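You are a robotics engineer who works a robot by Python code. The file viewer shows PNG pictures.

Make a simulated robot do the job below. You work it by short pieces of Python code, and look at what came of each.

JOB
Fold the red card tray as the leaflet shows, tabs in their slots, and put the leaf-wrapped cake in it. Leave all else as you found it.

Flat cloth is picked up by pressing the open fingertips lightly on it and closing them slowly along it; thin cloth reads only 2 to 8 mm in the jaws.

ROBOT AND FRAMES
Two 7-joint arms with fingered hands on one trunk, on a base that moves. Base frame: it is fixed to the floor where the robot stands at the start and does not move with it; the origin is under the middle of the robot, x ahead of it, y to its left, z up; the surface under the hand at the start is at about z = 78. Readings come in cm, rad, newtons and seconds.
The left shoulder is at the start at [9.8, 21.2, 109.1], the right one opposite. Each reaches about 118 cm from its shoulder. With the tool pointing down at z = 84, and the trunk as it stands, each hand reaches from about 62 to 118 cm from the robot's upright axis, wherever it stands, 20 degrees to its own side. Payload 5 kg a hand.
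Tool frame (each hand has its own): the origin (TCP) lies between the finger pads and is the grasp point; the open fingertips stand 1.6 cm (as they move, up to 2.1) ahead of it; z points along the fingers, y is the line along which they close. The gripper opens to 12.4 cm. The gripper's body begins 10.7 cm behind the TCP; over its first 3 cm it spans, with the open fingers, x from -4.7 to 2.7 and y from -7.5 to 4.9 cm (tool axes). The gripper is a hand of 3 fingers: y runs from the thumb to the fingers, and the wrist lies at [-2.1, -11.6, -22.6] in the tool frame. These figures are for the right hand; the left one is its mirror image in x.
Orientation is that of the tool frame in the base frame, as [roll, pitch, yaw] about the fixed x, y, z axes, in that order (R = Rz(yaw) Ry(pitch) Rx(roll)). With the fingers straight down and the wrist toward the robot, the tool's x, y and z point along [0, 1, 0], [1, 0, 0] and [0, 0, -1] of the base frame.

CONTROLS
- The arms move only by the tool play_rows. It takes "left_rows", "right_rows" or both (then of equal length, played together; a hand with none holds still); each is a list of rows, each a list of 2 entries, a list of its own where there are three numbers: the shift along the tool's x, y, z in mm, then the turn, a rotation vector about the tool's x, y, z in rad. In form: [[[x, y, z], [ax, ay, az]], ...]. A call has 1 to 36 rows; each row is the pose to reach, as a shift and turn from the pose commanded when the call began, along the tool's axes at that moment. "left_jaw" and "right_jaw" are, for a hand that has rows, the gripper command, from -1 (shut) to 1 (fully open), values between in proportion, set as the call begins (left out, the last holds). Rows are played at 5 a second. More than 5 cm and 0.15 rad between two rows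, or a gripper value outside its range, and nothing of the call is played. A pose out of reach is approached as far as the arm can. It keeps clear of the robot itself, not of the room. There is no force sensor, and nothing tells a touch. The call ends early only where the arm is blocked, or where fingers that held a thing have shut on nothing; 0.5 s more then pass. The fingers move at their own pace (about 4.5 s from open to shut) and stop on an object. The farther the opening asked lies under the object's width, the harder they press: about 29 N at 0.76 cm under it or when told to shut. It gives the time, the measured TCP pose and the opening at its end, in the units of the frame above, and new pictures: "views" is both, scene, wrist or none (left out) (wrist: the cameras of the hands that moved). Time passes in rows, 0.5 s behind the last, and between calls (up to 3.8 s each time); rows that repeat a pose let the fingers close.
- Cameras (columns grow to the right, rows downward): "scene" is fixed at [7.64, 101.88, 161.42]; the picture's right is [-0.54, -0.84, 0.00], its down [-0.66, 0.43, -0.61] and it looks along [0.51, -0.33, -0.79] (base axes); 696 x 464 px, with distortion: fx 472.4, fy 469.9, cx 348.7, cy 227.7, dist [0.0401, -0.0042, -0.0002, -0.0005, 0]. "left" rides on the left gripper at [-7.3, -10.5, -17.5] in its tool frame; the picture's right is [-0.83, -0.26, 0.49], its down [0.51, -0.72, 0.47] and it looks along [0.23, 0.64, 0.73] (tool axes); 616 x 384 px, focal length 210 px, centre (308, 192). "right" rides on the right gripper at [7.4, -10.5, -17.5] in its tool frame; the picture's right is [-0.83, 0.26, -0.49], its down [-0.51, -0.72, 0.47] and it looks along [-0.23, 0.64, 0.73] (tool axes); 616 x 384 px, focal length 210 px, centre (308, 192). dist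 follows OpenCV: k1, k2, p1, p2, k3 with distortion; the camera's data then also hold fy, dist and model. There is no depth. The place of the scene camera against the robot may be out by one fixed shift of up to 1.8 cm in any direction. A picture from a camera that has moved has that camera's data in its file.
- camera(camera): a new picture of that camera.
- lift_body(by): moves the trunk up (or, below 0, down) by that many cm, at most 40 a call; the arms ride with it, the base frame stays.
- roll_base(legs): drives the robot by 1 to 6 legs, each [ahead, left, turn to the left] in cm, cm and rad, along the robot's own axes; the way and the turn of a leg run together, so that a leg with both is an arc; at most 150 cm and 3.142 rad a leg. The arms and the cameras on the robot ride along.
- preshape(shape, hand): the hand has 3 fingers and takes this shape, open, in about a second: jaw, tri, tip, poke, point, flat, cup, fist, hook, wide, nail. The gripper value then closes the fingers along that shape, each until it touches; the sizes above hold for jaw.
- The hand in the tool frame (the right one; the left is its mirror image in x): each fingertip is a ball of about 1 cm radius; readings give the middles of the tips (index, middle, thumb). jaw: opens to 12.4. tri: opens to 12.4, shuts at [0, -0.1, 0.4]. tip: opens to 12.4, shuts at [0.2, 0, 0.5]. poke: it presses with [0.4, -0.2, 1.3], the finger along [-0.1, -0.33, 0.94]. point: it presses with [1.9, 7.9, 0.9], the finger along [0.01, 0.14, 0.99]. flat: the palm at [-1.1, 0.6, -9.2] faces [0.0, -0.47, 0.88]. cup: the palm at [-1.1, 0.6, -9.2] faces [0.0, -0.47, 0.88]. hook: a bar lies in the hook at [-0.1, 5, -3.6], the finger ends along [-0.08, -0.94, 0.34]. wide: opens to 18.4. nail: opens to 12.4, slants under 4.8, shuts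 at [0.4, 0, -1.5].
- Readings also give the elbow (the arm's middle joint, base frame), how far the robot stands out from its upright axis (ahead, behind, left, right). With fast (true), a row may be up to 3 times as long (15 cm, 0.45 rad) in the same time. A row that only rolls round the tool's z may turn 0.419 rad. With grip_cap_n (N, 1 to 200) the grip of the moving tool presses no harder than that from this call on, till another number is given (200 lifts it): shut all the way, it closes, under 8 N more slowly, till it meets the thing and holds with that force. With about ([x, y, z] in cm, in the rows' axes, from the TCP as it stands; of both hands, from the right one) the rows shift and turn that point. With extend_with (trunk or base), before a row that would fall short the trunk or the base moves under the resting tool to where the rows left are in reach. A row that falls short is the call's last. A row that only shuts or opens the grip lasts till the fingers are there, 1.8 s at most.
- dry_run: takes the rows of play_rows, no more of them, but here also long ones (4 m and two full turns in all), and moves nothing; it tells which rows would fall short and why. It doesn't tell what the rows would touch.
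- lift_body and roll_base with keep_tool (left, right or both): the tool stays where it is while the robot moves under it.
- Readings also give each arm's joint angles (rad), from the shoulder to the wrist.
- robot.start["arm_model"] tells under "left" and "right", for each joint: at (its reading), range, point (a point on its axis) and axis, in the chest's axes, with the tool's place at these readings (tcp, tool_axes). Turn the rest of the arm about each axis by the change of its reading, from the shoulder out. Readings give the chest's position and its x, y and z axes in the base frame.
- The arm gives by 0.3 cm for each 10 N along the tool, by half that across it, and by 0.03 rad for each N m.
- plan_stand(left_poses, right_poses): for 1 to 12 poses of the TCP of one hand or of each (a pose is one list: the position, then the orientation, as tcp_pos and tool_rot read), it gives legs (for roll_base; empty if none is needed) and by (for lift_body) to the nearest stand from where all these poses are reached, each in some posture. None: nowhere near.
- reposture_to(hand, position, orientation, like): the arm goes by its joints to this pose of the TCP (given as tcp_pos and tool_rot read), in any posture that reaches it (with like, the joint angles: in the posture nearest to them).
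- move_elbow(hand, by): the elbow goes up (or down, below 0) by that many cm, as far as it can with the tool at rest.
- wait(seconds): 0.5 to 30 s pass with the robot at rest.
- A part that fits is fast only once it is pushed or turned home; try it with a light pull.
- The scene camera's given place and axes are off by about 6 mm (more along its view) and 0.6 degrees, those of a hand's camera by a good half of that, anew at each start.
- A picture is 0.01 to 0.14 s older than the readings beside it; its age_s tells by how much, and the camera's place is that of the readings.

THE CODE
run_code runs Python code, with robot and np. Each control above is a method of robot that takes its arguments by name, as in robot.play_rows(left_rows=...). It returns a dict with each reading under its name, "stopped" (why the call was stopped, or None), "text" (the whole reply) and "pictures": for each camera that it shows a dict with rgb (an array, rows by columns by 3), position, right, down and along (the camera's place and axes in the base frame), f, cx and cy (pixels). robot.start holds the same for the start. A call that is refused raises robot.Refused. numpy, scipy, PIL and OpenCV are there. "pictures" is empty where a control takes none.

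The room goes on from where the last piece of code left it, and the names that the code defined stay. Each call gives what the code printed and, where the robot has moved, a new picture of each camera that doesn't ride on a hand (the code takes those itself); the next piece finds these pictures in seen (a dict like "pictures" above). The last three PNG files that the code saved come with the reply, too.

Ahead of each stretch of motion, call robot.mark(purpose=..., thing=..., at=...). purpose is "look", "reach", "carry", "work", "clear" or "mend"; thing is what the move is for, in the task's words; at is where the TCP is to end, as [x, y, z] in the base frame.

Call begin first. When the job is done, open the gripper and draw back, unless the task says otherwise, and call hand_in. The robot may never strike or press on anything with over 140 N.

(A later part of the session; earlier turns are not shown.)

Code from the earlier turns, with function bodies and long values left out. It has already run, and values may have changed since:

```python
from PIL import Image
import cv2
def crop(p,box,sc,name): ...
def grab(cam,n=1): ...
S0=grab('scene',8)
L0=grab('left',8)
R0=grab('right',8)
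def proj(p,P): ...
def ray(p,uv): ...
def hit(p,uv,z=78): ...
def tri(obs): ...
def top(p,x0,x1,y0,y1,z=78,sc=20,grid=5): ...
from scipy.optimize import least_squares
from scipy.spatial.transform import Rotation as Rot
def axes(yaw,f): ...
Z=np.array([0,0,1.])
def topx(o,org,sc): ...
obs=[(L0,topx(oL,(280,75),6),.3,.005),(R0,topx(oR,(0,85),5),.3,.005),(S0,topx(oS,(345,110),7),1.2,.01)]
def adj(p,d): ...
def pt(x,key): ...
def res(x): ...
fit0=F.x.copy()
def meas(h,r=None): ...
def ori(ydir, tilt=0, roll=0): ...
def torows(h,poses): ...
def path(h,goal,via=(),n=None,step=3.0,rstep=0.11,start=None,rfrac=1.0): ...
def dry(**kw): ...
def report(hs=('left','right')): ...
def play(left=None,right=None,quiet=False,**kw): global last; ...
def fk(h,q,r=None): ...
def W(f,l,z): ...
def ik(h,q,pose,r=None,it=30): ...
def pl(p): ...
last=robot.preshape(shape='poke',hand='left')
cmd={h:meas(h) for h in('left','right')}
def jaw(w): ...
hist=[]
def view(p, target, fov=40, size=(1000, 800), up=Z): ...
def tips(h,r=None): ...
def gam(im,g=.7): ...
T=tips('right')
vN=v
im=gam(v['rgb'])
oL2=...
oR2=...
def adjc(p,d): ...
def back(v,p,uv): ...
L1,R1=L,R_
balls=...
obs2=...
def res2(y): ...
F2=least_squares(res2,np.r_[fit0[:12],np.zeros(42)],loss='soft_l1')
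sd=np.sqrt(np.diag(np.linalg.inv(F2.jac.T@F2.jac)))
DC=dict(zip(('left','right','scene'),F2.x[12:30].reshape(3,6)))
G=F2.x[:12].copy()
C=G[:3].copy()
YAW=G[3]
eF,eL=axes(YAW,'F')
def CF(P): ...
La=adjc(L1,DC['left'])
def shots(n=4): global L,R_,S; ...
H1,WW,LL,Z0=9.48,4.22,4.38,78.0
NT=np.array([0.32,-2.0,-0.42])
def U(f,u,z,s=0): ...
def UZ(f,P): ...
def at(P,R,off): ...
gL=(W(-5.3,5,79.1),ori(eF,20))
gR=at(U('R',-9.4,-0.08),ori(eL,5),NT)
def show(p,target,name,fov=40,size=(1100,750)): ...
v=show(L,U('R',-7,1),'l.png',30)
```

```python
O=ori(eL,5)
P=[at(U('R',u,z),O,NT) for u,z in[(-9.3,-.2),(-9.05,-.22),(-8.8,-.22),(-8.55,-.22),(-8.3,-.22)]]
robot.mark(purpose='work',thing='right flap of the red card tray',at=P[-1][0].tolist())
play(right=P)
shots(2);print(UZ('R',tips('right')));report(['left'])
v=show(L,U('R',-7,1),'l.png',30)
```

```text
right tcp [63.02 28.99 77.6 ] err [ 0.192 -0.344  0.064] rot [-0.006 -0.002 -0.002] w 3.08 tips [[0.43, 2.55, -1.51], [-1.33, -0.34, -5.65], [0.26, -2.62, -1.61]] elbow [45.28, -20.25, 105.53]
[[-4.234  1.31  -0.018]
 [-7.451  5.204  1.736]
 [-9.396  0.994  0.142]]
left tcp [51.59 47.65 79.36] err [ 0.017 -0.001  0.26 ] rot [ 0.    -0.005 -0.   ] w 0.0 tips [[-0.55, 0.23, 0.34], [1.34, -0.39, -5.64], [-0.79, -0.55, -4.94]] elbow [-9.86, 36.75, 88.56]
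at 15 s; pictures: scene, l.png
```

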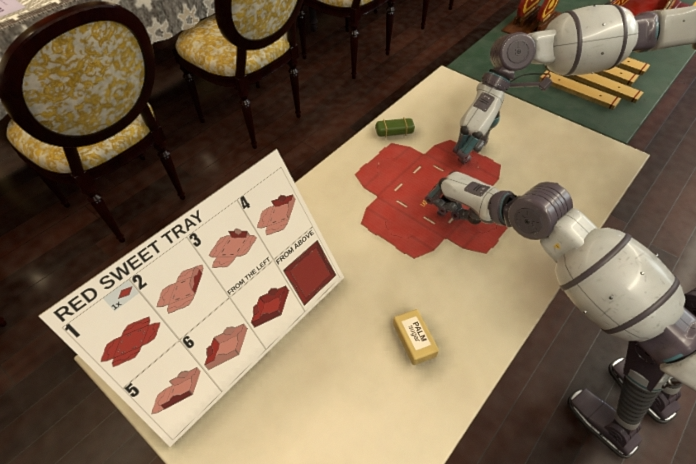

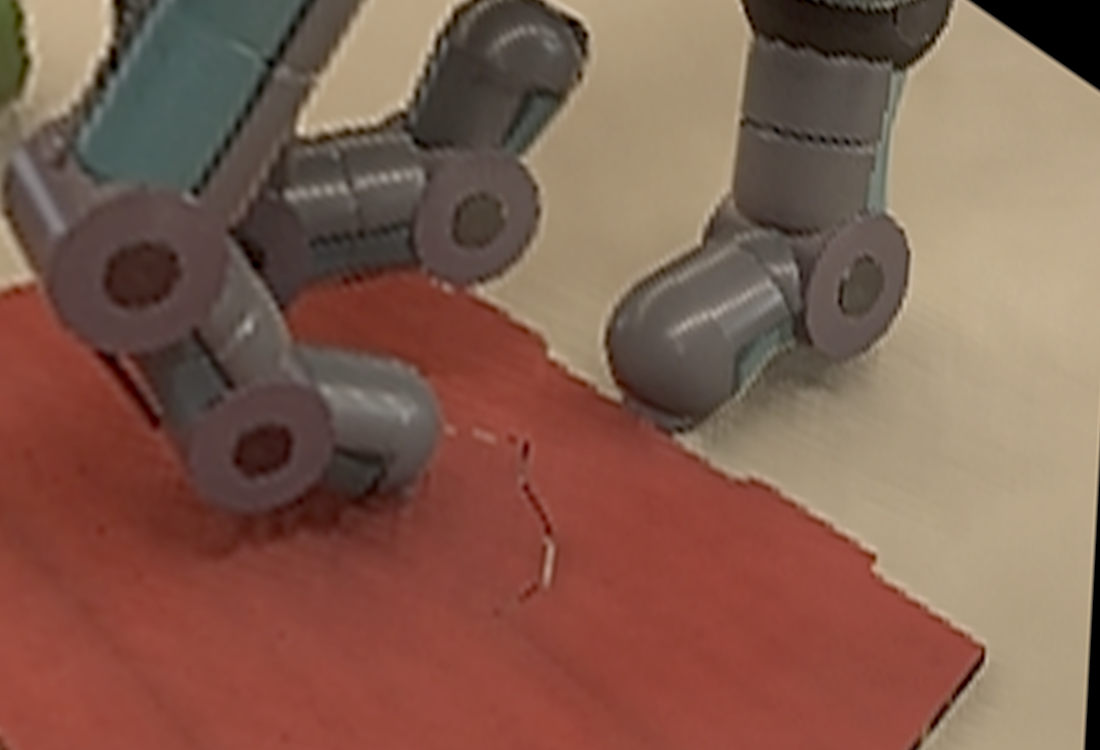

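```python
shots(6)
ims=[]
for i in(-3,-1):
    v=view(hist[i][1],U('R',-8.8,0.4),10,(700,600));im=gam(v['rgb'],.6)
    t=tips('right',hist[i][3])[2];c=proj(v,t);cv2.drawMarker(im,tuple(int(x) for x in c),(0,255,0),0,8)
    for s in np.arange(-2,2.1,.5):
        c=proj(v,U('R',-8.6,.12,s));cv2.circle(im,tuple(int(x) for x in c),2,(0,255,255),-1)
    ims.append(im)
Image.fromarray(np.hstack(ims)).save('l.png')
Image.fromarray(np.hstack([cv2.resize(gam(hist[i][1]['rgb'][60:190,470:616],.6),None,fx=6,fy=6,interpolation=cv2.INTER_NEAREST) for i in(-3,-1)])).save('s.png')
v=show(R_,U('R',-8,0.4),'r.png',35)
```

```text
at 15 s; pictures: l.png, s.png, r.png
```

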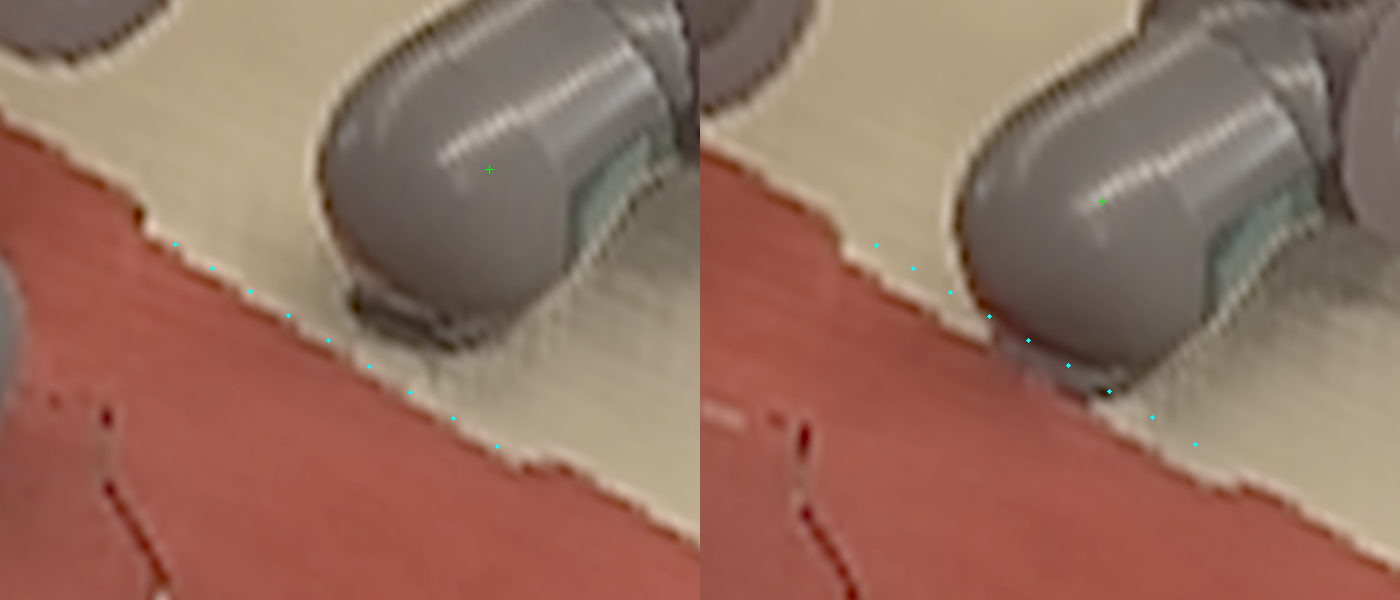

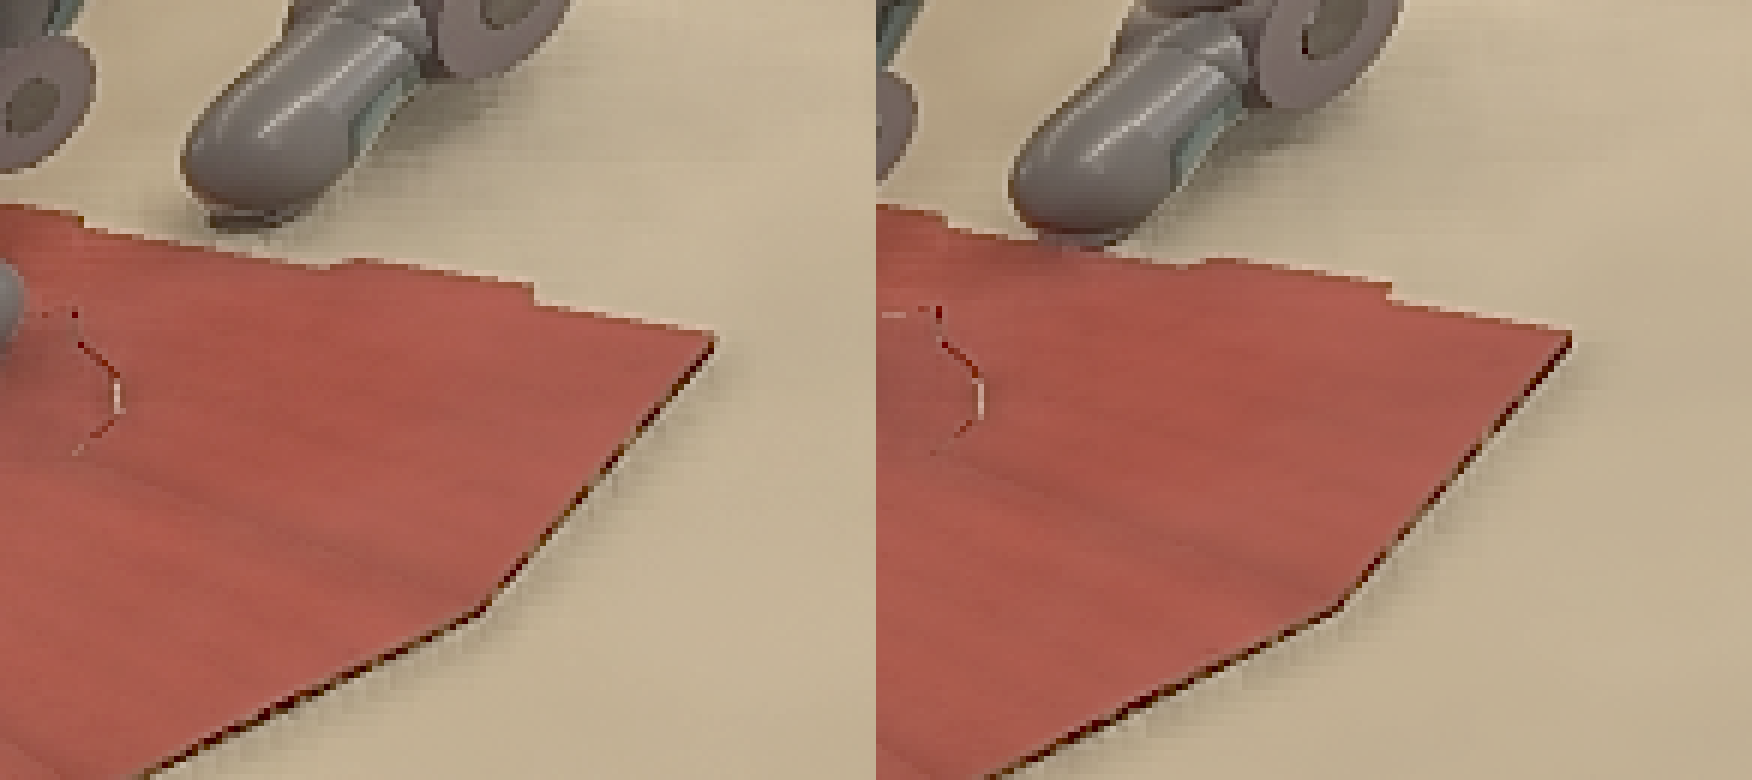

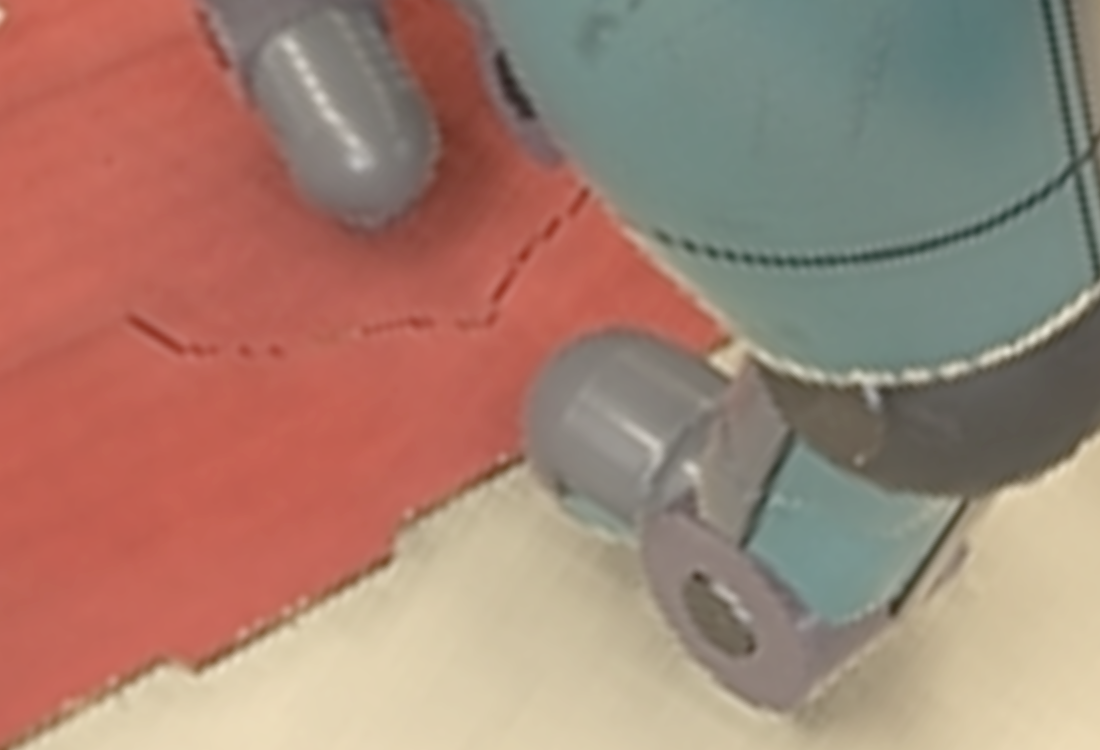

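```python
P=[at(U('R',u,z),O,NT) for u,z in[(-8.45,-.35),(-8.5,-.5),(-8.4,-.5),(-8.3,-.5)]]
robot.mark(purpose='work',thing='right flap of the red card tray',at=P[-1][0].tolist())
play(right=P)
shots(4);print(UZ('R',tips('right')));report(['left'])
def cmp(idx,target,fov=10,cam=1,name='l.png',size=(700,600)):
    Image.fromarray(np.hstack([gam(view(hist[i][cam],target,fov,size)['rgb'],.6) for i in idx])).save(name)
cmp((-2,-1),U('R',-8.8,.4),14)
```

```text
right tcp [62.97 29.   77.59] err [ 0.142 -0.334  0.334] rot [-0.009 -0.001 -0.002] w 3.15 tips [[0.43, 2.55, -1.51], [-1.33, -0.34, -5.65], [0.18, -2.76, -1.54]] elbow [45.44, -20.05, 105.4]
[[-4.207  1.296 -0.06 ]
 [-7.417  5.193  1.702]
 [-9.503  0.909  0.179]]
left tcp [51.61 47.63 79.31] err [ 0.037 -0.021  0.21 ] rot [ 0.    -0.005 -0.   ] w 0.0 tips [[-0.42, 0.17, 0.51], [1.34, -0.39, -5.64], [-0.79, -0.55, -4.94]] elbow [-9.52, 36.85, 88.53]
at 16 s; pictures: scene, l.png
```

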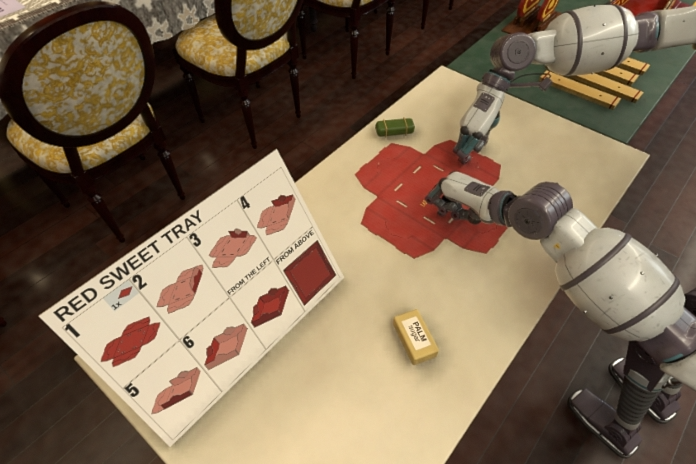

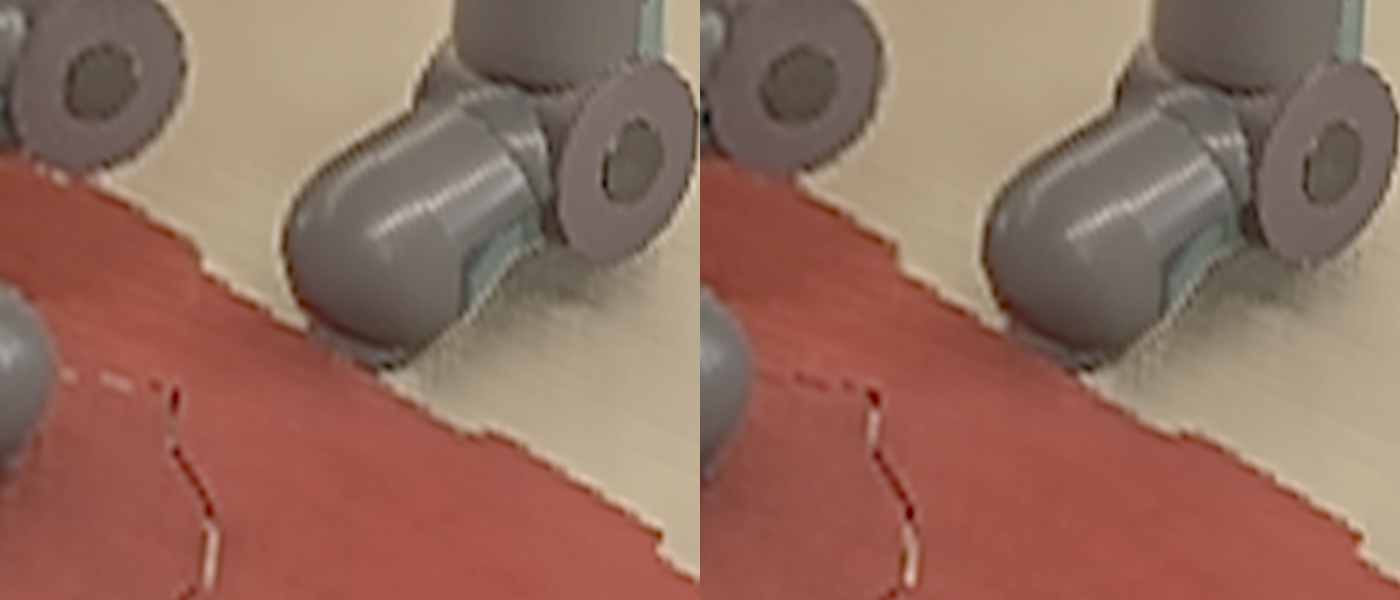

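```python
arc=lambda ph,r:(-4.28-r*np.cos(np.radians(ph)),-.166+r*np.sin(np.radians(ph)))
P=[at(U('R',*arc(ph,r)),O,NT) for ph,r in[(0,4.05),(3,4.08),(7,4.1),(12,4.1),(18,4.1),(25,4.1)]]
robot.mark(purpose='work',thing='right flap of the red card tray',at=P[-1][0].tolist())
play(right=P)
shots(4);print(UZ('R',tips('right')));report(['left'])
cmp((-2,-1),U('R',-6.8,1),34,size=(800,600))
```

```text
right tcp [62.89 29.26 79.38] err [ 0.148 -0.366  0.057] rot [-0.005  0.001 -0.003] w 3.12 tips [[0.43, 2.55, -1.51], [-1.33, -0.34, -5.65], [0.29, -2.62, -1.59]] elbow [46.02, -20.41, 105.9]
[[-3.941  3.096 -0.061]
 [-7.168  6.98   1.697]
 [-9.101  2.749  0.063]]
left tcp [51.63 47.67 79.31] err [0.057 0.019 0.21 ] rot [ 0.003 -0.002  0.002] w 0.0 tips [[-0.39, 0.25, 0.41], [1.34, -0.39, -5.64], [-0.79, -0.55, -4.94]] elbow [-9.52, 36.85, 88.53]
at 18 s; pictures: scene, l.png
```

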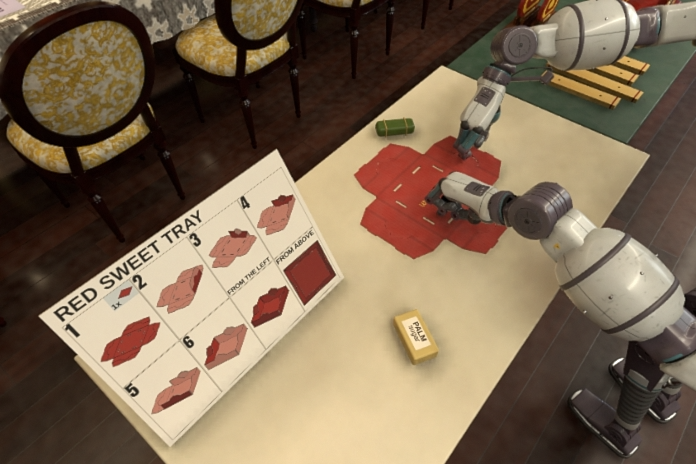

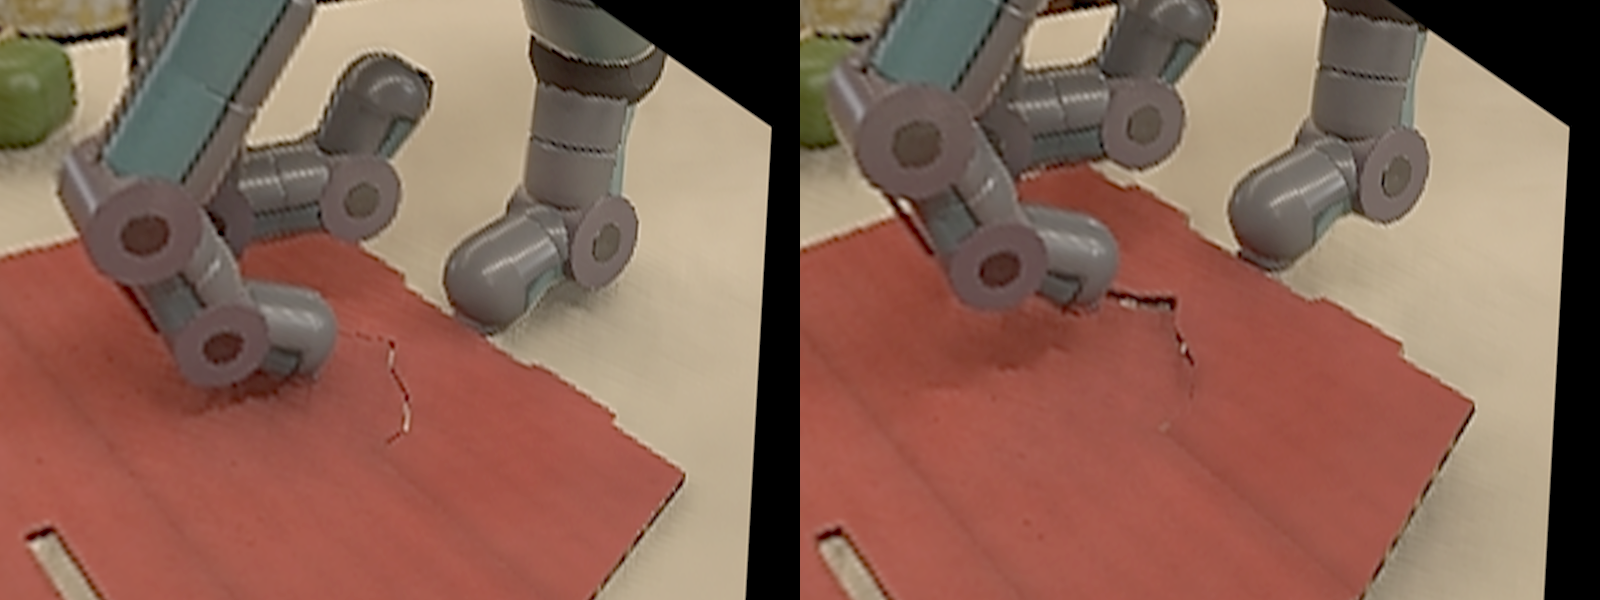

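```python
TH=.15;ZT=77.95
def flap_polys(f,a,b,pose=None,face=0):
    c,yaw=pose if pose else (C,YAW);n,t=axes(yaw,f);a,b=np.radians([a,b])
    d1=np.cos(a)*n+np.sin(a)*Z;d2=np.cos(a+b)*n+np.sin(a+b)*Z;m1=-np.sin(a)*n+np.cos(a)*Z;m2=-np.sin(a+b)*n+np.cos(a+b)*Z
    o=c+H1*n+(ZT+TH/2)*Z;o2=o+WW*d1;hw=H1-.27;k=H1-2.24
    crest=[(0,3.4),(.8,3.2),(1.4,2.2),(1.7,1.1),(2.3,0)];crest=crest+[(x,-y) for x,y in crest[-2::-1]]
    wall=[(0,hw),(WW,hw)]+[(WW+x,y) for x,y in crest]+[(WW,-hw),(0,-hw)]
    e=[(0,hw),(LL,k),(LL,5.1),(LL+.27,5.0),(LL+.27,2.62),(LL,2.52)];inner=e+[(x,-y) for x,y in e[::-1]]+crest[::-1]
    return [np.array([o+x*d1+y*t+face*TH/2*m1 for x,y in wall]),np.array([o2+x*d2+y*t+face*TH/2*m2 for x,y in inner])]
def slots(pose=None):
    c,yaw=pose if pose else (C,YAW);out=[]
    for f in'RFNL':
        n,t=axes(yaw,f)
        for s in(-1,1):out.append(np.array([c+(H1-1.99+x)*n+(s*3.81+y)*t+(ZT+TH)*Z for x,y in[(-.27,-1.45),(-.27,1.45),(.27,1.45),(.27,-1.45)]]))
    return out
ANG={f:(0,0) for f in'RFNL'}
def overlay(v,ang=None,pose=None,g=.7):
    im=gam(v['rgb'],g).copy();ang=ang or ANG
    for P in sum([flap_polys(f,*ang[f],pose,1 if ang[f][0]<30 else 0) for f in ang],[])+slots(pose):
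        cv2.polylines(im,[np.round(proj(v,P)*16).astype(np.int32)],True,(0,255,255),1,cv2.LINE_AA,4)
    return im
def onplane(p,uv,f,s):
    n,t=axes(YAW,f);d=ray(p,uv);P=p['position']+d*((U(f,0,0,s)-p['position'])@t)/(d@t);return UZ(f,P)[:2]
ANG['R']=(8,7)
v=view(L,U('R',-2,1,-3),60,(1400,900));Image.fromarray(overlay(v)).save('l.png')
v2=view(R_,U('R',-2,1,-3),60,(1200,900));Image.fromarray(overlay(v2)).save('r.png')
print(last['text'])
```

```text
t: 17.9
left_tcp_pos: [51.63, 47.67, 79.31]
left_tool_rot: [2.79, -0.002, 1.859]
left_gripper_width: 0.0
left_shape: poke
left_fingertips: [[-0.39, 0.25, 0.41], [1.34, -0.39, -5.64], [-0.79, -0.55, -4.94]]
left_joint angles: [-0.058, 0.302, 0.384, 2.143, 0.267, -0.845, 0.185]
left_elbow: [-9.52, 36.85, 88.53]
right_tcp_pos: [62.89, 29.26, 79.38]
right_tool_rot: [3.059, -0.002, -2.858]
right_gripper_width: 3.12
right_shape: nail
right_fingertips: [[0.43, 2.55, -1.51], [-1.33, -0.34, -5.65], [0.29, -2.62, -1.59]]
right_joint angles: [1.347, 0.056, -1.37, 1.182, 1.567, -1.009, -0.956]
right_elbow: [46.02, -20.41, 105.9]
right joints allow a turn about the tool's z of: [2.967, -1.222]
trunk travel left (down, up): [-50.0, 6.4]
robot x, y, heading: [0.09, 0.36, 0.006]
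stands out: [75.6, 26.0, 51.9, 29.0]
chest position: [2.99, -0.05, 131.94]
chest axes: [[0.942, 0.0001, -0.3356], [0.0, 1.0, 0.0004], [0.3356, -0.0004, 0.942]]
at 18 s; pictures: l.png, r.png
```

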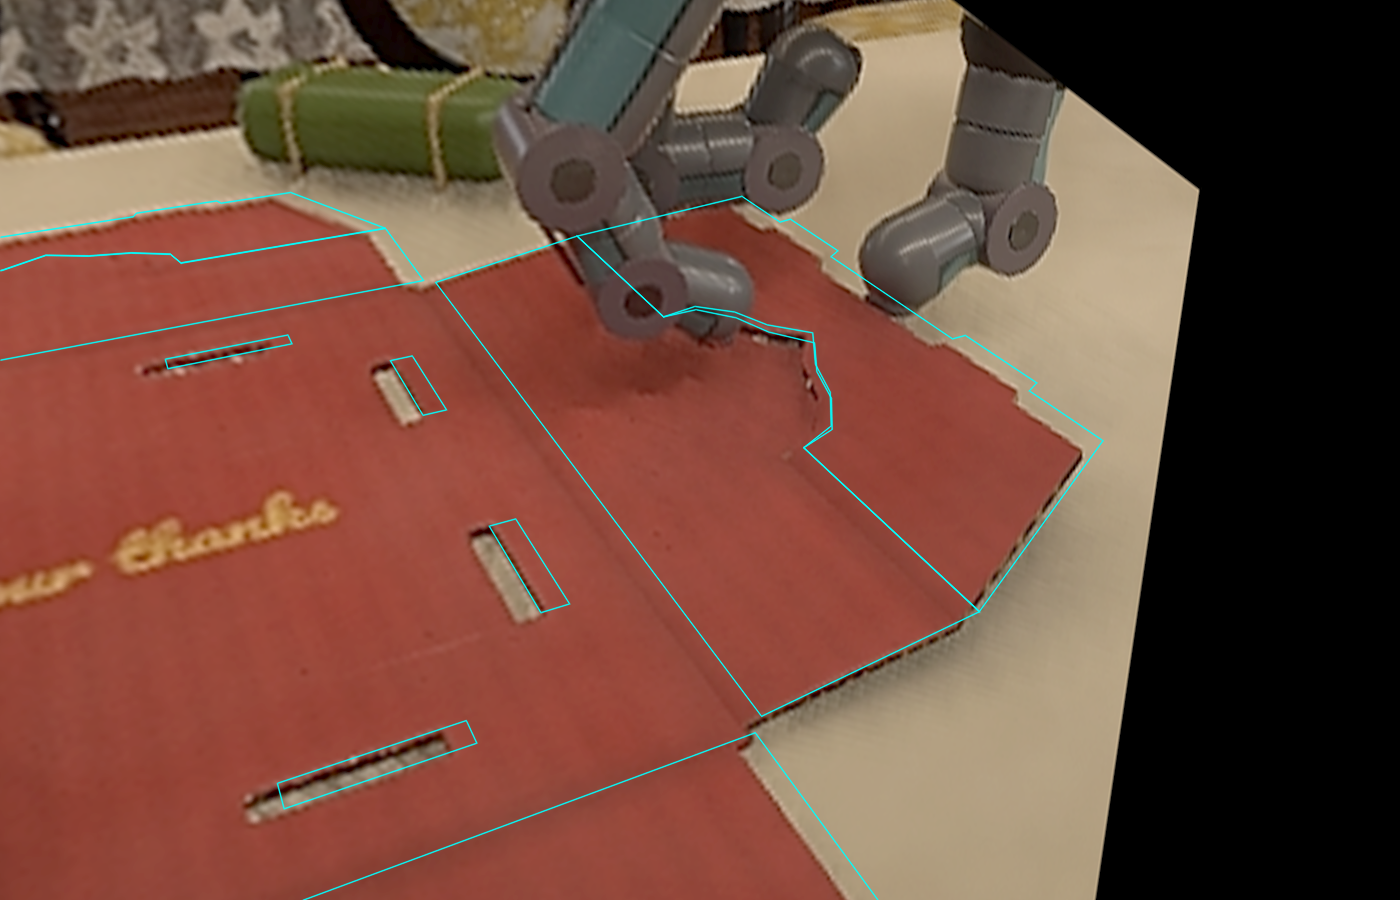

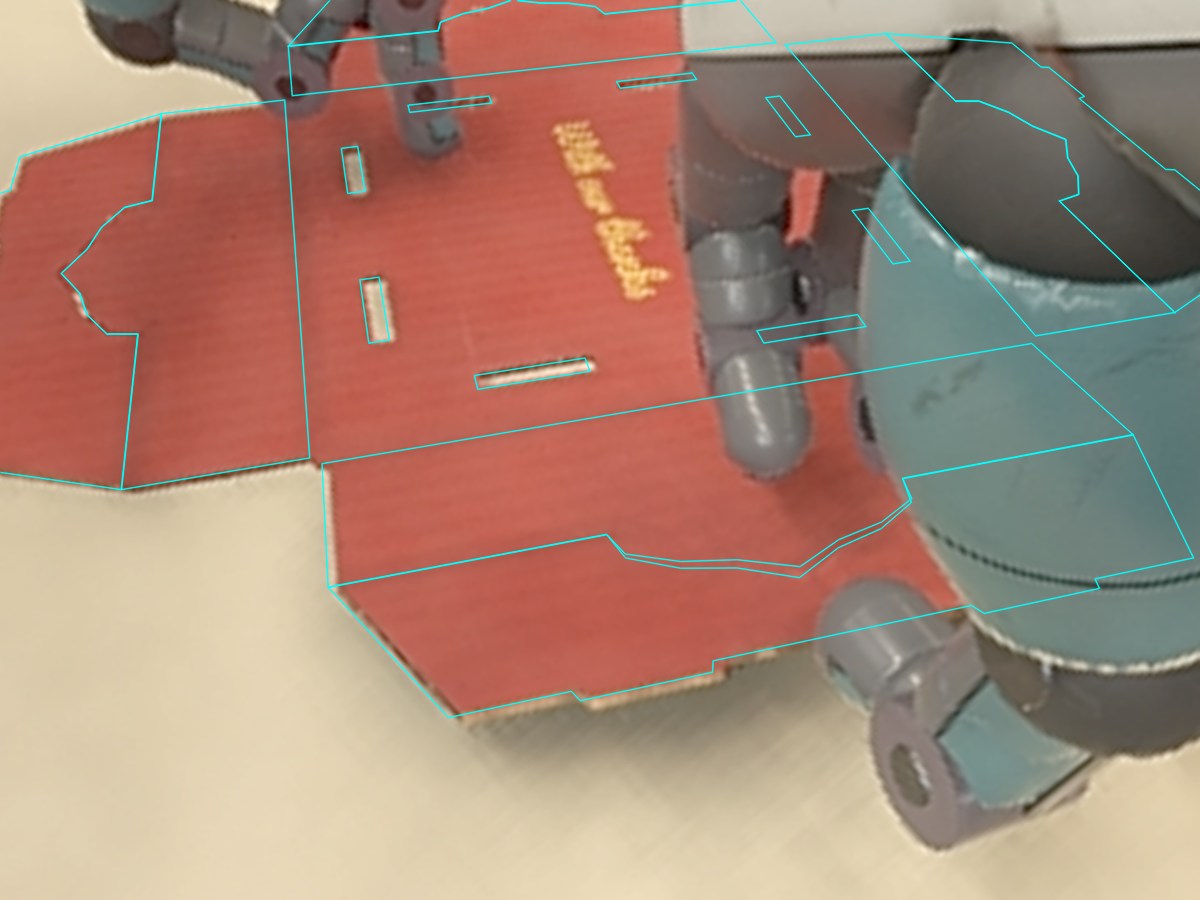

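```python
from scipy.ndimage import map_coordinates,gaussian_filter
def edge_fit(p,flaps,ang=None,pose=None,use_slots=True,it=4,rng=3.,verbose=True):
    # card pose from red/table edges of flat flaps and slots
    ang=ang or ANG;c,yaw=pose if pose else (C,YAW);x=np.r_[c[:2],yaw];im=p['rgb'].astype(float)
    def samples(x):
        ps=(np.r_[x[:2],0],x[2]);A=[];B=[]
        def add(P,Q,cen,sg,n):
            d=Q-P;nn=np.cross(d,Z);nn/=np.linalg.norm(nn);nn*=sg*np.sign(nn@((P+Q)/2-cen))
            for t in np.linspace(.2,.8,n):A.append(P+t*d);B.append(nn)
        for f in flaps:
            w,i=flap_polys(f,*ang[f],ps,.5);cen=w.mean(0)
            add(w[0],w[1],cen,1,6);add(w[-1],w[-2],cen,1,6)
            for k in(0,1,3,5,7,9,10):add(i[k],i[k+1],cen,1,5)
        return np.array(A),np.array(B)
    for _ in range(it):
        A,B=samples(x);uv=proj(p,A);tg=proj(p,A+.1*np.cross(B,Z))-uv;nn=np.c_[tg[:,1],-tg[:,0]];nn/=np.linalg.norm(nn,axis=1)[:,None]
        nn*=np.sign(((proj(p,A+.1*B)-uv)*nn).sum(1))[:,None]
        ts=np.linspace(-rng,rng,41);Q=uv[:,None]+ts[None,:,None]*nn[:,None]-.5
        ch=[map_coordinates(im[...,k],[Q[...,1],Q[...,0]],order=1) for k in range(3)];g=ch[1];ra=g/(ch[0]+1)
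        ok=(ra[:,0]<.5)&(ra[:,-1]>.75)&(ch[2][:,-1]/(ch[0][:,-1]+1)<.8)&(g[:,-1]>g[:,0]+50)&(ch[0][:,0]>70)
        mid=(g[:,0]+g[:,-1])/2;off=(np.clip((mid[:,None]-g)/10+.5,0,1)).mean(1)*2*rng*41/40-rng*41/40
        tgt=uv+off[:,None]*nn
        Fq=least_squares(lambda y:(((proj(p,samples(y)[0])-tgt)*nn).sum(1))[ok],x,loss='soft_l1',f_scale=.3);x=Fq.x
    if verbose:print('n',ok.sum(),'rms',round(np.std(Fq.fun),2),'shift F,L',CF(np.r_[x[:2],0])[:2],'dyaw',round(x[2]-YAW,4))
    return np.r_[x[:2],0],x[2]
edge_fit(adjc(S0,DC['scene']),'FNL')
for i in range(1,len(hist)):
    print(i,hist[i][1]['position'],hist[i][1]['along'])
    for j in range(3):edge_fit(hist[i][j],'FNL',rng=3 if j==0 else 7)
```

```text
n 124 rms 0.19 shift F,L [-0.005  0.103] dyaw -0.002
1 [38.462 36.113 92.082] [ 0.752  0.468 -0.463]
n 120 rms 0.19 shift F,L [0.002 0.104] dyaw -0.0013
n 78 rms 0.37 shift F,L [-0.027  0.172] dyaw 0.002
n 61 rms 1.17 shift F,L [-0.001 -0.45 ] dyaw -0.0071
2 [38.262 36.033 91.932] [ 0.752  0.469 -0.463]
n 120 rms 0.19 shift F,L [0.032 0.314] dyaw 0.0026
n 77 rms 0.45 shift F,L [-0.205  0.289] dyaw 0.0044
n 59 rms 0.19 shift F,L [-0.042 -0.261] dyaw -0.0052
3 [38.262 36.033 91.932] [ 0.752  0.469 -0.463]
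n 120 rms 0.19 shift F,L [0.032 0.315] dyaw 0.0026
n 79 rms 0.45 shift F,L [-0.204  0.289] dyaw 0.0045
n 59 rms 0.19 shift F,L [-0.042 -0.26 ] dyaw -0.0051
4 [38.292 36.013 91.892] [ 0.752  0.469 -0.463]
n 120 rms 0.19 shift F,L [0.031 0.315] dyaw 0.0025
n 78 rms 0.47 shift F,L [-0.193  0.287] dyaw 0.0044
n 58 rms 0.19 shift F,L [-0.118 -0.042] dyaw 0.0007
5 [38.312 36.053 91.892] [ 0.752  0.469 -0.464]
n 120 rms 0.19 shift F,L [0.103 0.514] dyaw 0.0069
n 78 rms 0.47 shift F,L [-0.126  0.475] dyaw 0.0085
n 57 rms 0.2 shift F,L [ 0.107 -0.149] dyaw 0.0006
at 18 s; pictures: none, as the robot has not moved
```

```python
def setpose(c,yaw):
    global C,YAW,eF,eL
    C=np.r_[c[:2],0];YAW=yaw;eF,eL=axes(YAW,'F')
setpose(C+.05*eF+.45*eL,YAW+.008)
def E(a,b,s=LL):
    a,b=np.radians([a,b]);return np.array([-WW*np.cos(a)-s*np.cos(a+b),.03+WW*np.sin(a)+s*np.sin(a+b)])
p,R=meas('right');NT2=R.T@(U('R',*E(8,7))-p);print(NT2)
NT2=np.array([.32,-2.15,-.62])
P=[at(U('R',*E(a,b)),ori(eL,t),NT2) for a,b,t in[(2,24,5),(2,29,4),(2,36,2),(2,44,0),(2,52,-2),(2,58,-3)]]
print(P[0][0]-cmd['right'][0])
robot.mark(purpose='work',thing='right flap of the red card tray',at=P[-1][0].tolist())
play(right=P)
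shots(4);print(UZ('R',tips('right')));report(['left'])
edge_fit(S,'FNL');ANG['R']=(2,58)
v=view(L,U('R',-4,2,-3),50,(1400,900));Image.fromarray(overlay(v)).save('l.png')
v2=show(R_,U('R',-5,2,-3),'r.png',55)
```

```text
[ 0.162 -1.564 -0.501]
[0.036 0.492 0.344]
right tcp [62.25 31.63 81.29] err [-0.045 -0.081  0.051] rot [ 0.004 -0.002 -0.002] w 3.05 tips [[0.43, 2.55, -1.51], [-1.33, -0.34, -5.65], [0.33, -2.6, -1.73]] elbow [47.23, -16.97, 109.29]
[[-1.736  4.673 -0.175]
 [-4.425  8.954  1.567]
 [-6.87   5.143 -0.087]]
left tcp [51.56 47.63 79.25] err [-0.013 -0.021  0.15 ] rot [ 0.001 -0.002 -0.   ] w 0.0 tips [[-0.45, 0.28, 0.5], [1.34, -0.39, -5.64], [-0.8, -0.38, -5.0]] elbow [-9.57, 36.89, 88.2]
n 120 rms 0.19 shift F,L [0.093 0.163] dyaw -0.001
at 20 s; pictures: scene, l.png, r.png
```

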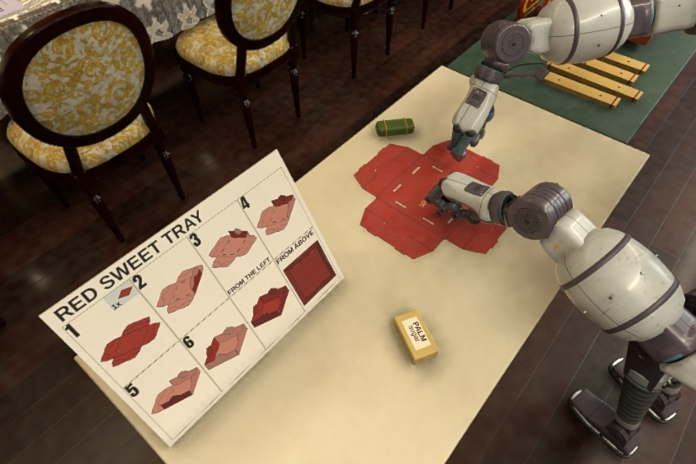

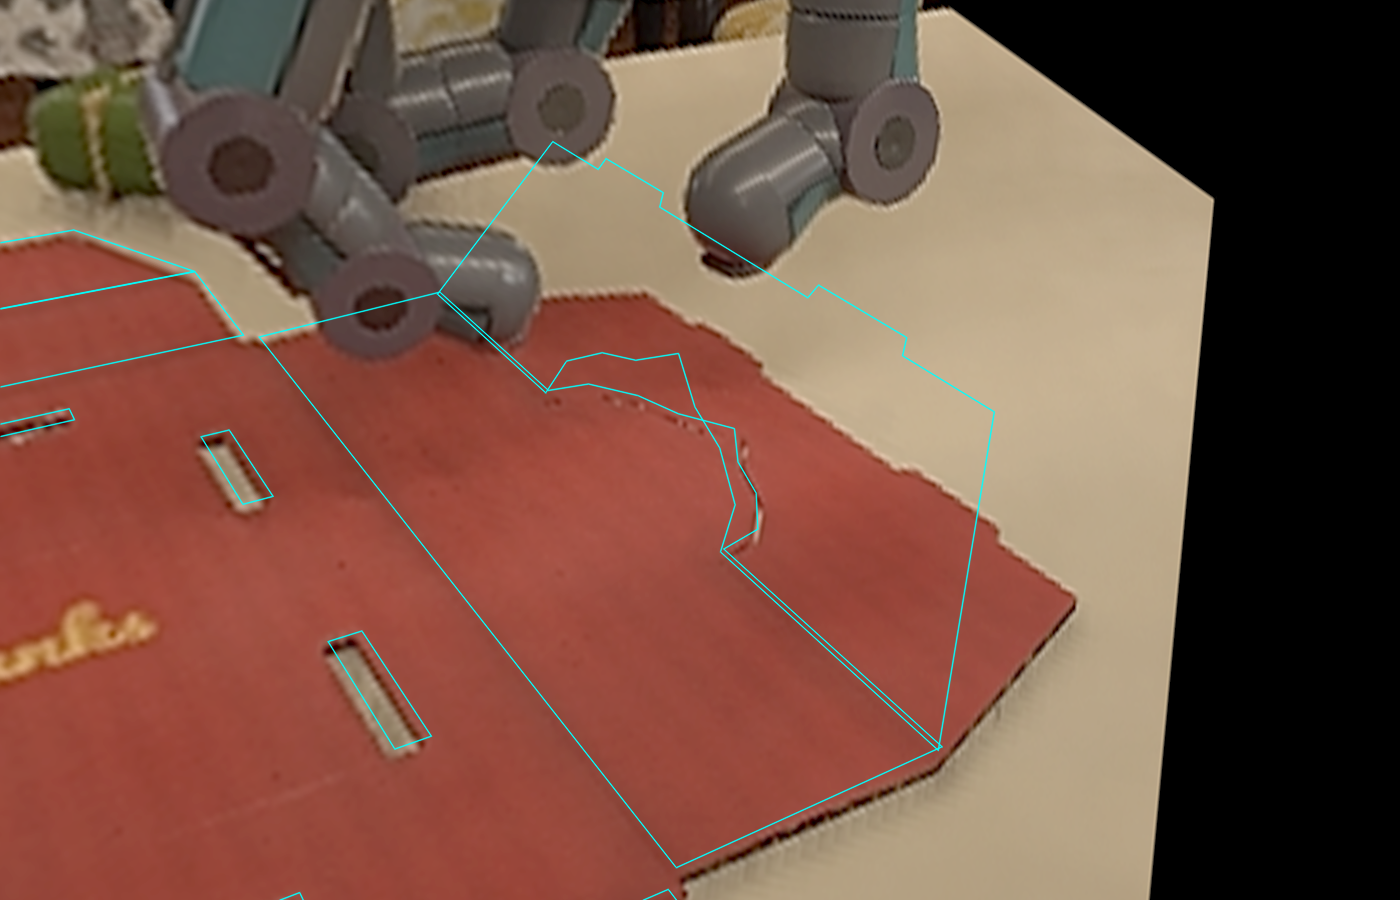

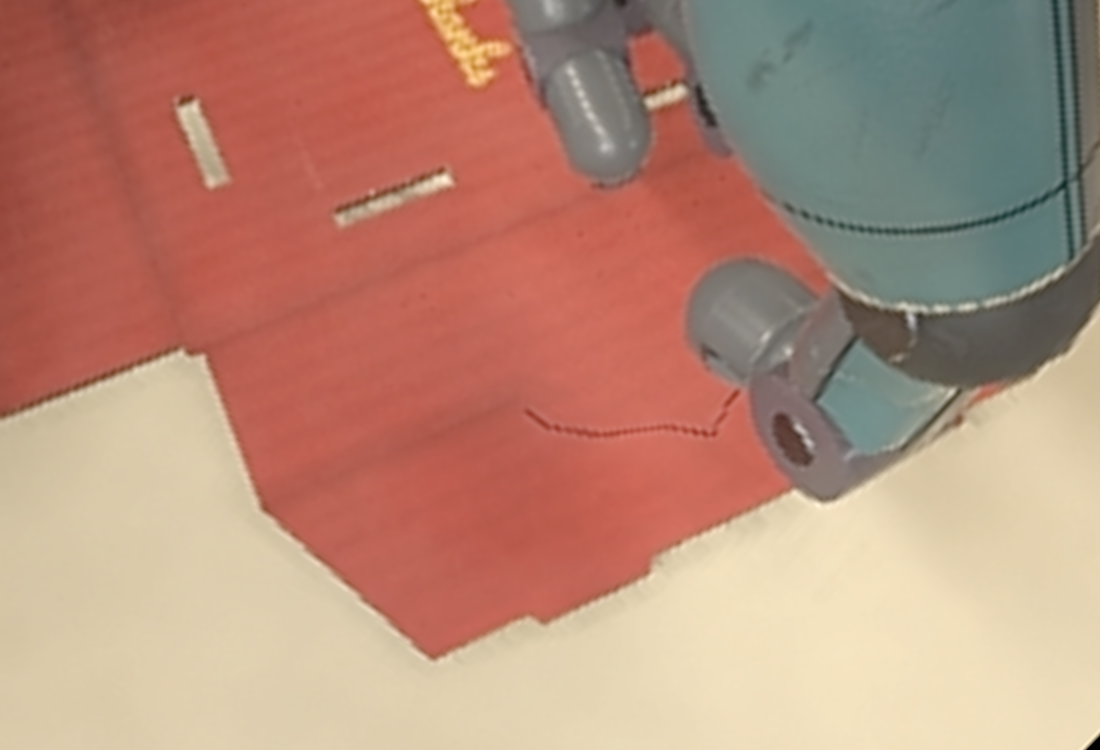

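```python
shots(8)
ims=[]
for i in(1,4,5,-1):
    p,R=meas('right',hist[i][3]);t=p+R@np.array([.32,-2.5,-1.59])
    v=view(hist[i][1],t-.5*Z+.3*eL,6,(450,450));im=gam(v['rgb'],.55);cv2.drawMarker(im,tuple(int(x) for x in proj(v,t)),(0,255,0),0,8);ims.append(im)
Image.fromarray(np.vstack([np.hstack(ims[:2]),np.hstack(ims[2:])])).save('l.png')
T=tips('left');a=gam(view(R_,T[0],10,(600,600))['rgb'],.55);b=gam(view(hist[0][2],tips('left',hist[0][3])[0],10,(600,600))['rgb'],.55)
Image.fromarray(np.hstack([a,b])).save('r.png')
a=cv2.resize(gam(R0['rgb'][275:345,260:330],.55),None,fx=9,fy=9,interpolation=cv2.INTER_CUBIC);b=cv2.resize(gam(L0['rgb'][270:340,285:355],.55),None,fx=9,fy=9,interpolation=cv2.INTER_CUBIC)
Image.fromarray(np.hstack([a,b])).save('s.png')
```

```text
at 20 s; pictures: l.png, r.png, s.png
```

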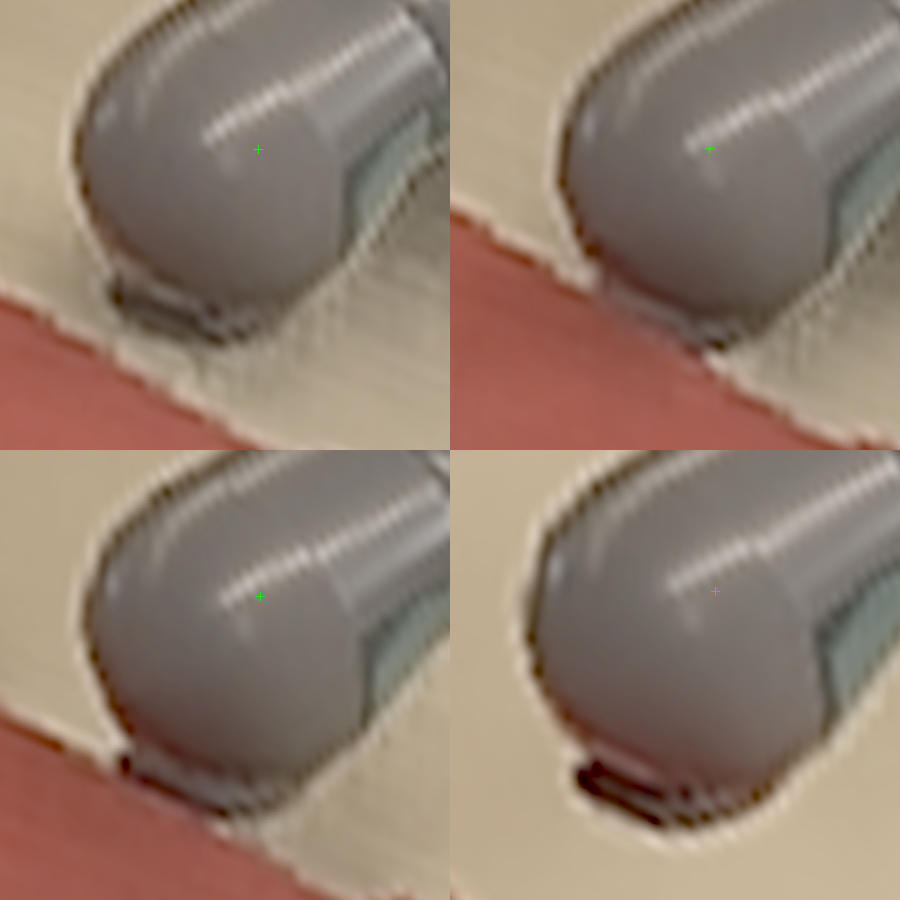

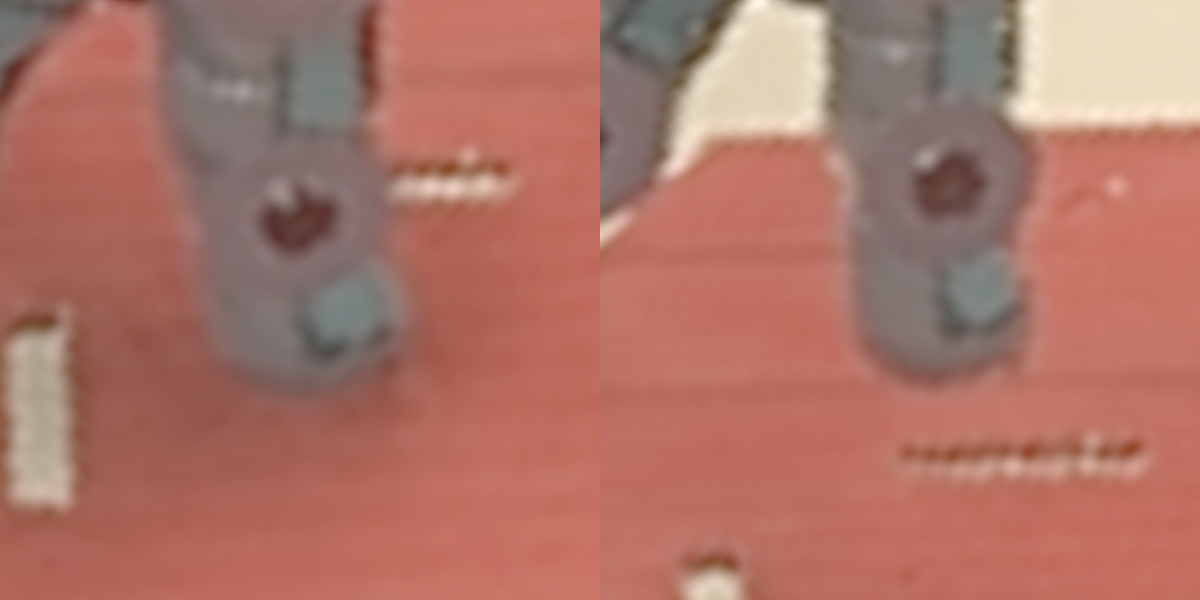

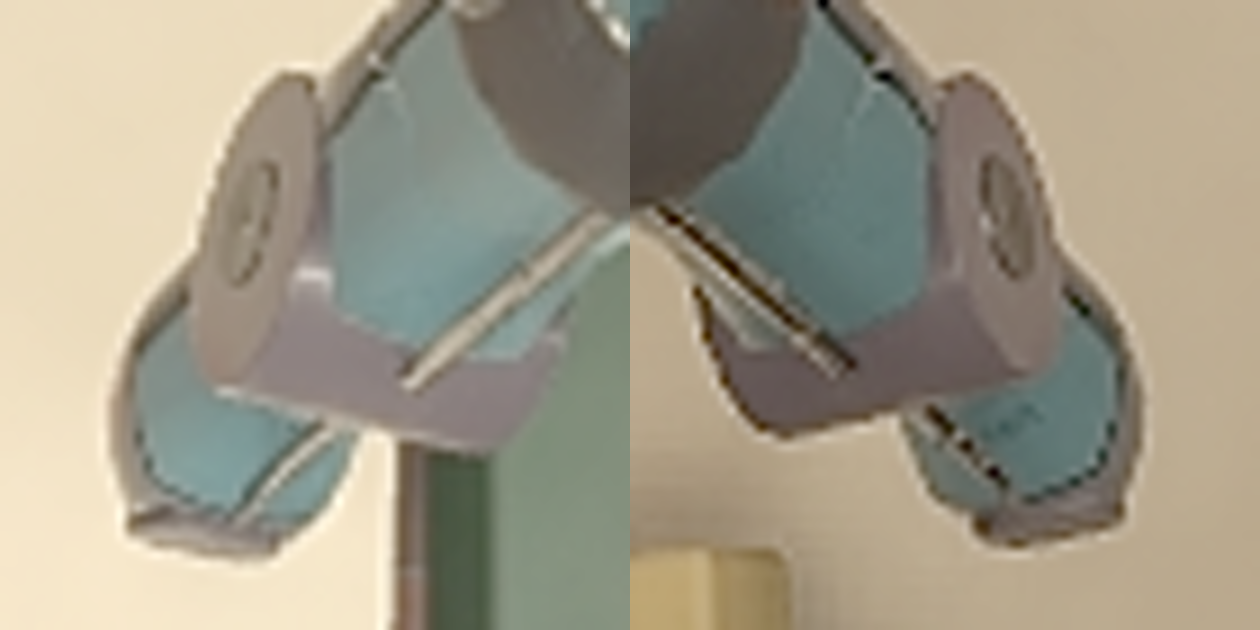

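```python
setpose(C+.05*eF+.06*eL,YAW)
def ori2(f,yaw=0,roll=0,tilt=0,sgn=1):
    # sgn=1: tool y points inward (thumb outside). roll>0 leans the hand toward +t, yaw>0 turns the inward heading toward +t; tilt>0 leans the hand outward
    n,t=axes(YAW,f);rv=lambda a,d:Rot.from_rotvec(a*np.radians(d)).as_matrix()
    return rv(-Z,yaw)@rv(-n,roll)@rv(t,tilt)@ori(-n*sgn)
BC=np.array([.32,-2.34,-1.54]);NC=np.array([.32,-1.58,-.58]);RB=.95
def scoop(f,BC,NC,RB,side=1,sgn=1,s0=0,pre=.3,hw=.55,verbose=True,t0=8):
    n,t=axes(YAW,f);O0=ori2(f,10*side,-3*side,t0,sgn)
    A=NC+np.array([hw,0,0])*np.sign(-side*t@O0[:,0]);ue=-WW-LL;s=s0-side*.8
    down=at(U(f,ue-.6,-.1,s),O0,A)
    P=[at(U(f,ue+d,-.12,s),O0,A) for d in(-.3,0,pre)];piv=A;took=False
    for h,y,r,ti in[(.25,10,3,0),(.5,10,10,1),(.75,10,17,2),(.95,9,24,3),(1.1,4,29,3),(1.2,-3,30,3),(1.3,-10,30,3)]:
        O=ori2(f,y*side,r*side,t0+ti,sgn);d=O@(BC-A);lead=-d@n+np.sqrt(max(0,RB**2-d[2]**2))
        if lead>0 and not took:took=True;piv=BC+O.T@(-n*np.sqrt(RB**2-d[2]**2)-d[2]*Z);s+=d@t
        P.append(at(U(f,ue+pre+.065*h*h,h,s),O,piv))
        if verbose:print(h,'ball up',round(d[2],2),'lead',round(lead,2),'other tip',UZ(f,P[-1][0]+O@(BC*[1,-1,1])))
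    return down,P,piv,s
down,P,piv,sp=scoop('R',BC,NC,RB);print(piv,sp)
P0=path('right',down,via=[down[0]+2.5*Z-.3*eL],n=7)
dry(right=P0+P)
```

```text
0.25 ball up 0.81 lead -0.49 other tip [-4.714  1.715  0.469]
0.5 ball up 0.72 lead -0.39 other tip [-4.76   1.942  0.647]
0.75 ball up 0.62 lead -0.31 other tip [-4.8    2.144  0.828]
0.95 ball up 0.5 lead -0.24 other tip [-4.808  2.27   0.949]
1.1 ball up 0.43 lead -0.14 other tip [-4.656  2.312  0.753]
1.2 ball up 0.42 lead -0.03 other tip [-4.477  2.389  0.328]
1.3 ball up 0.42 lead 0.09 other tip [-4.443  2.489 -0.135]
[-0.016 -1.569 -1.099] 0.2230507694714725
right hand would fall short: row 17 (row 17: joint 2 at its end (1 is at the shoulder); short by 0.1 cm and 0.07 rad; the last pose is in reach with the trunk moved by -15.0 cm; with extend_with the robot looks for a place from which the rows are in reach)
right fingertips at the last pose, as now bent (base frame): [[61.9, 31.6, 80.5], [66.4, 29.8, 82.8], [63.8, 27.0, 79.8]]
at 20 s; pictures: scene
```

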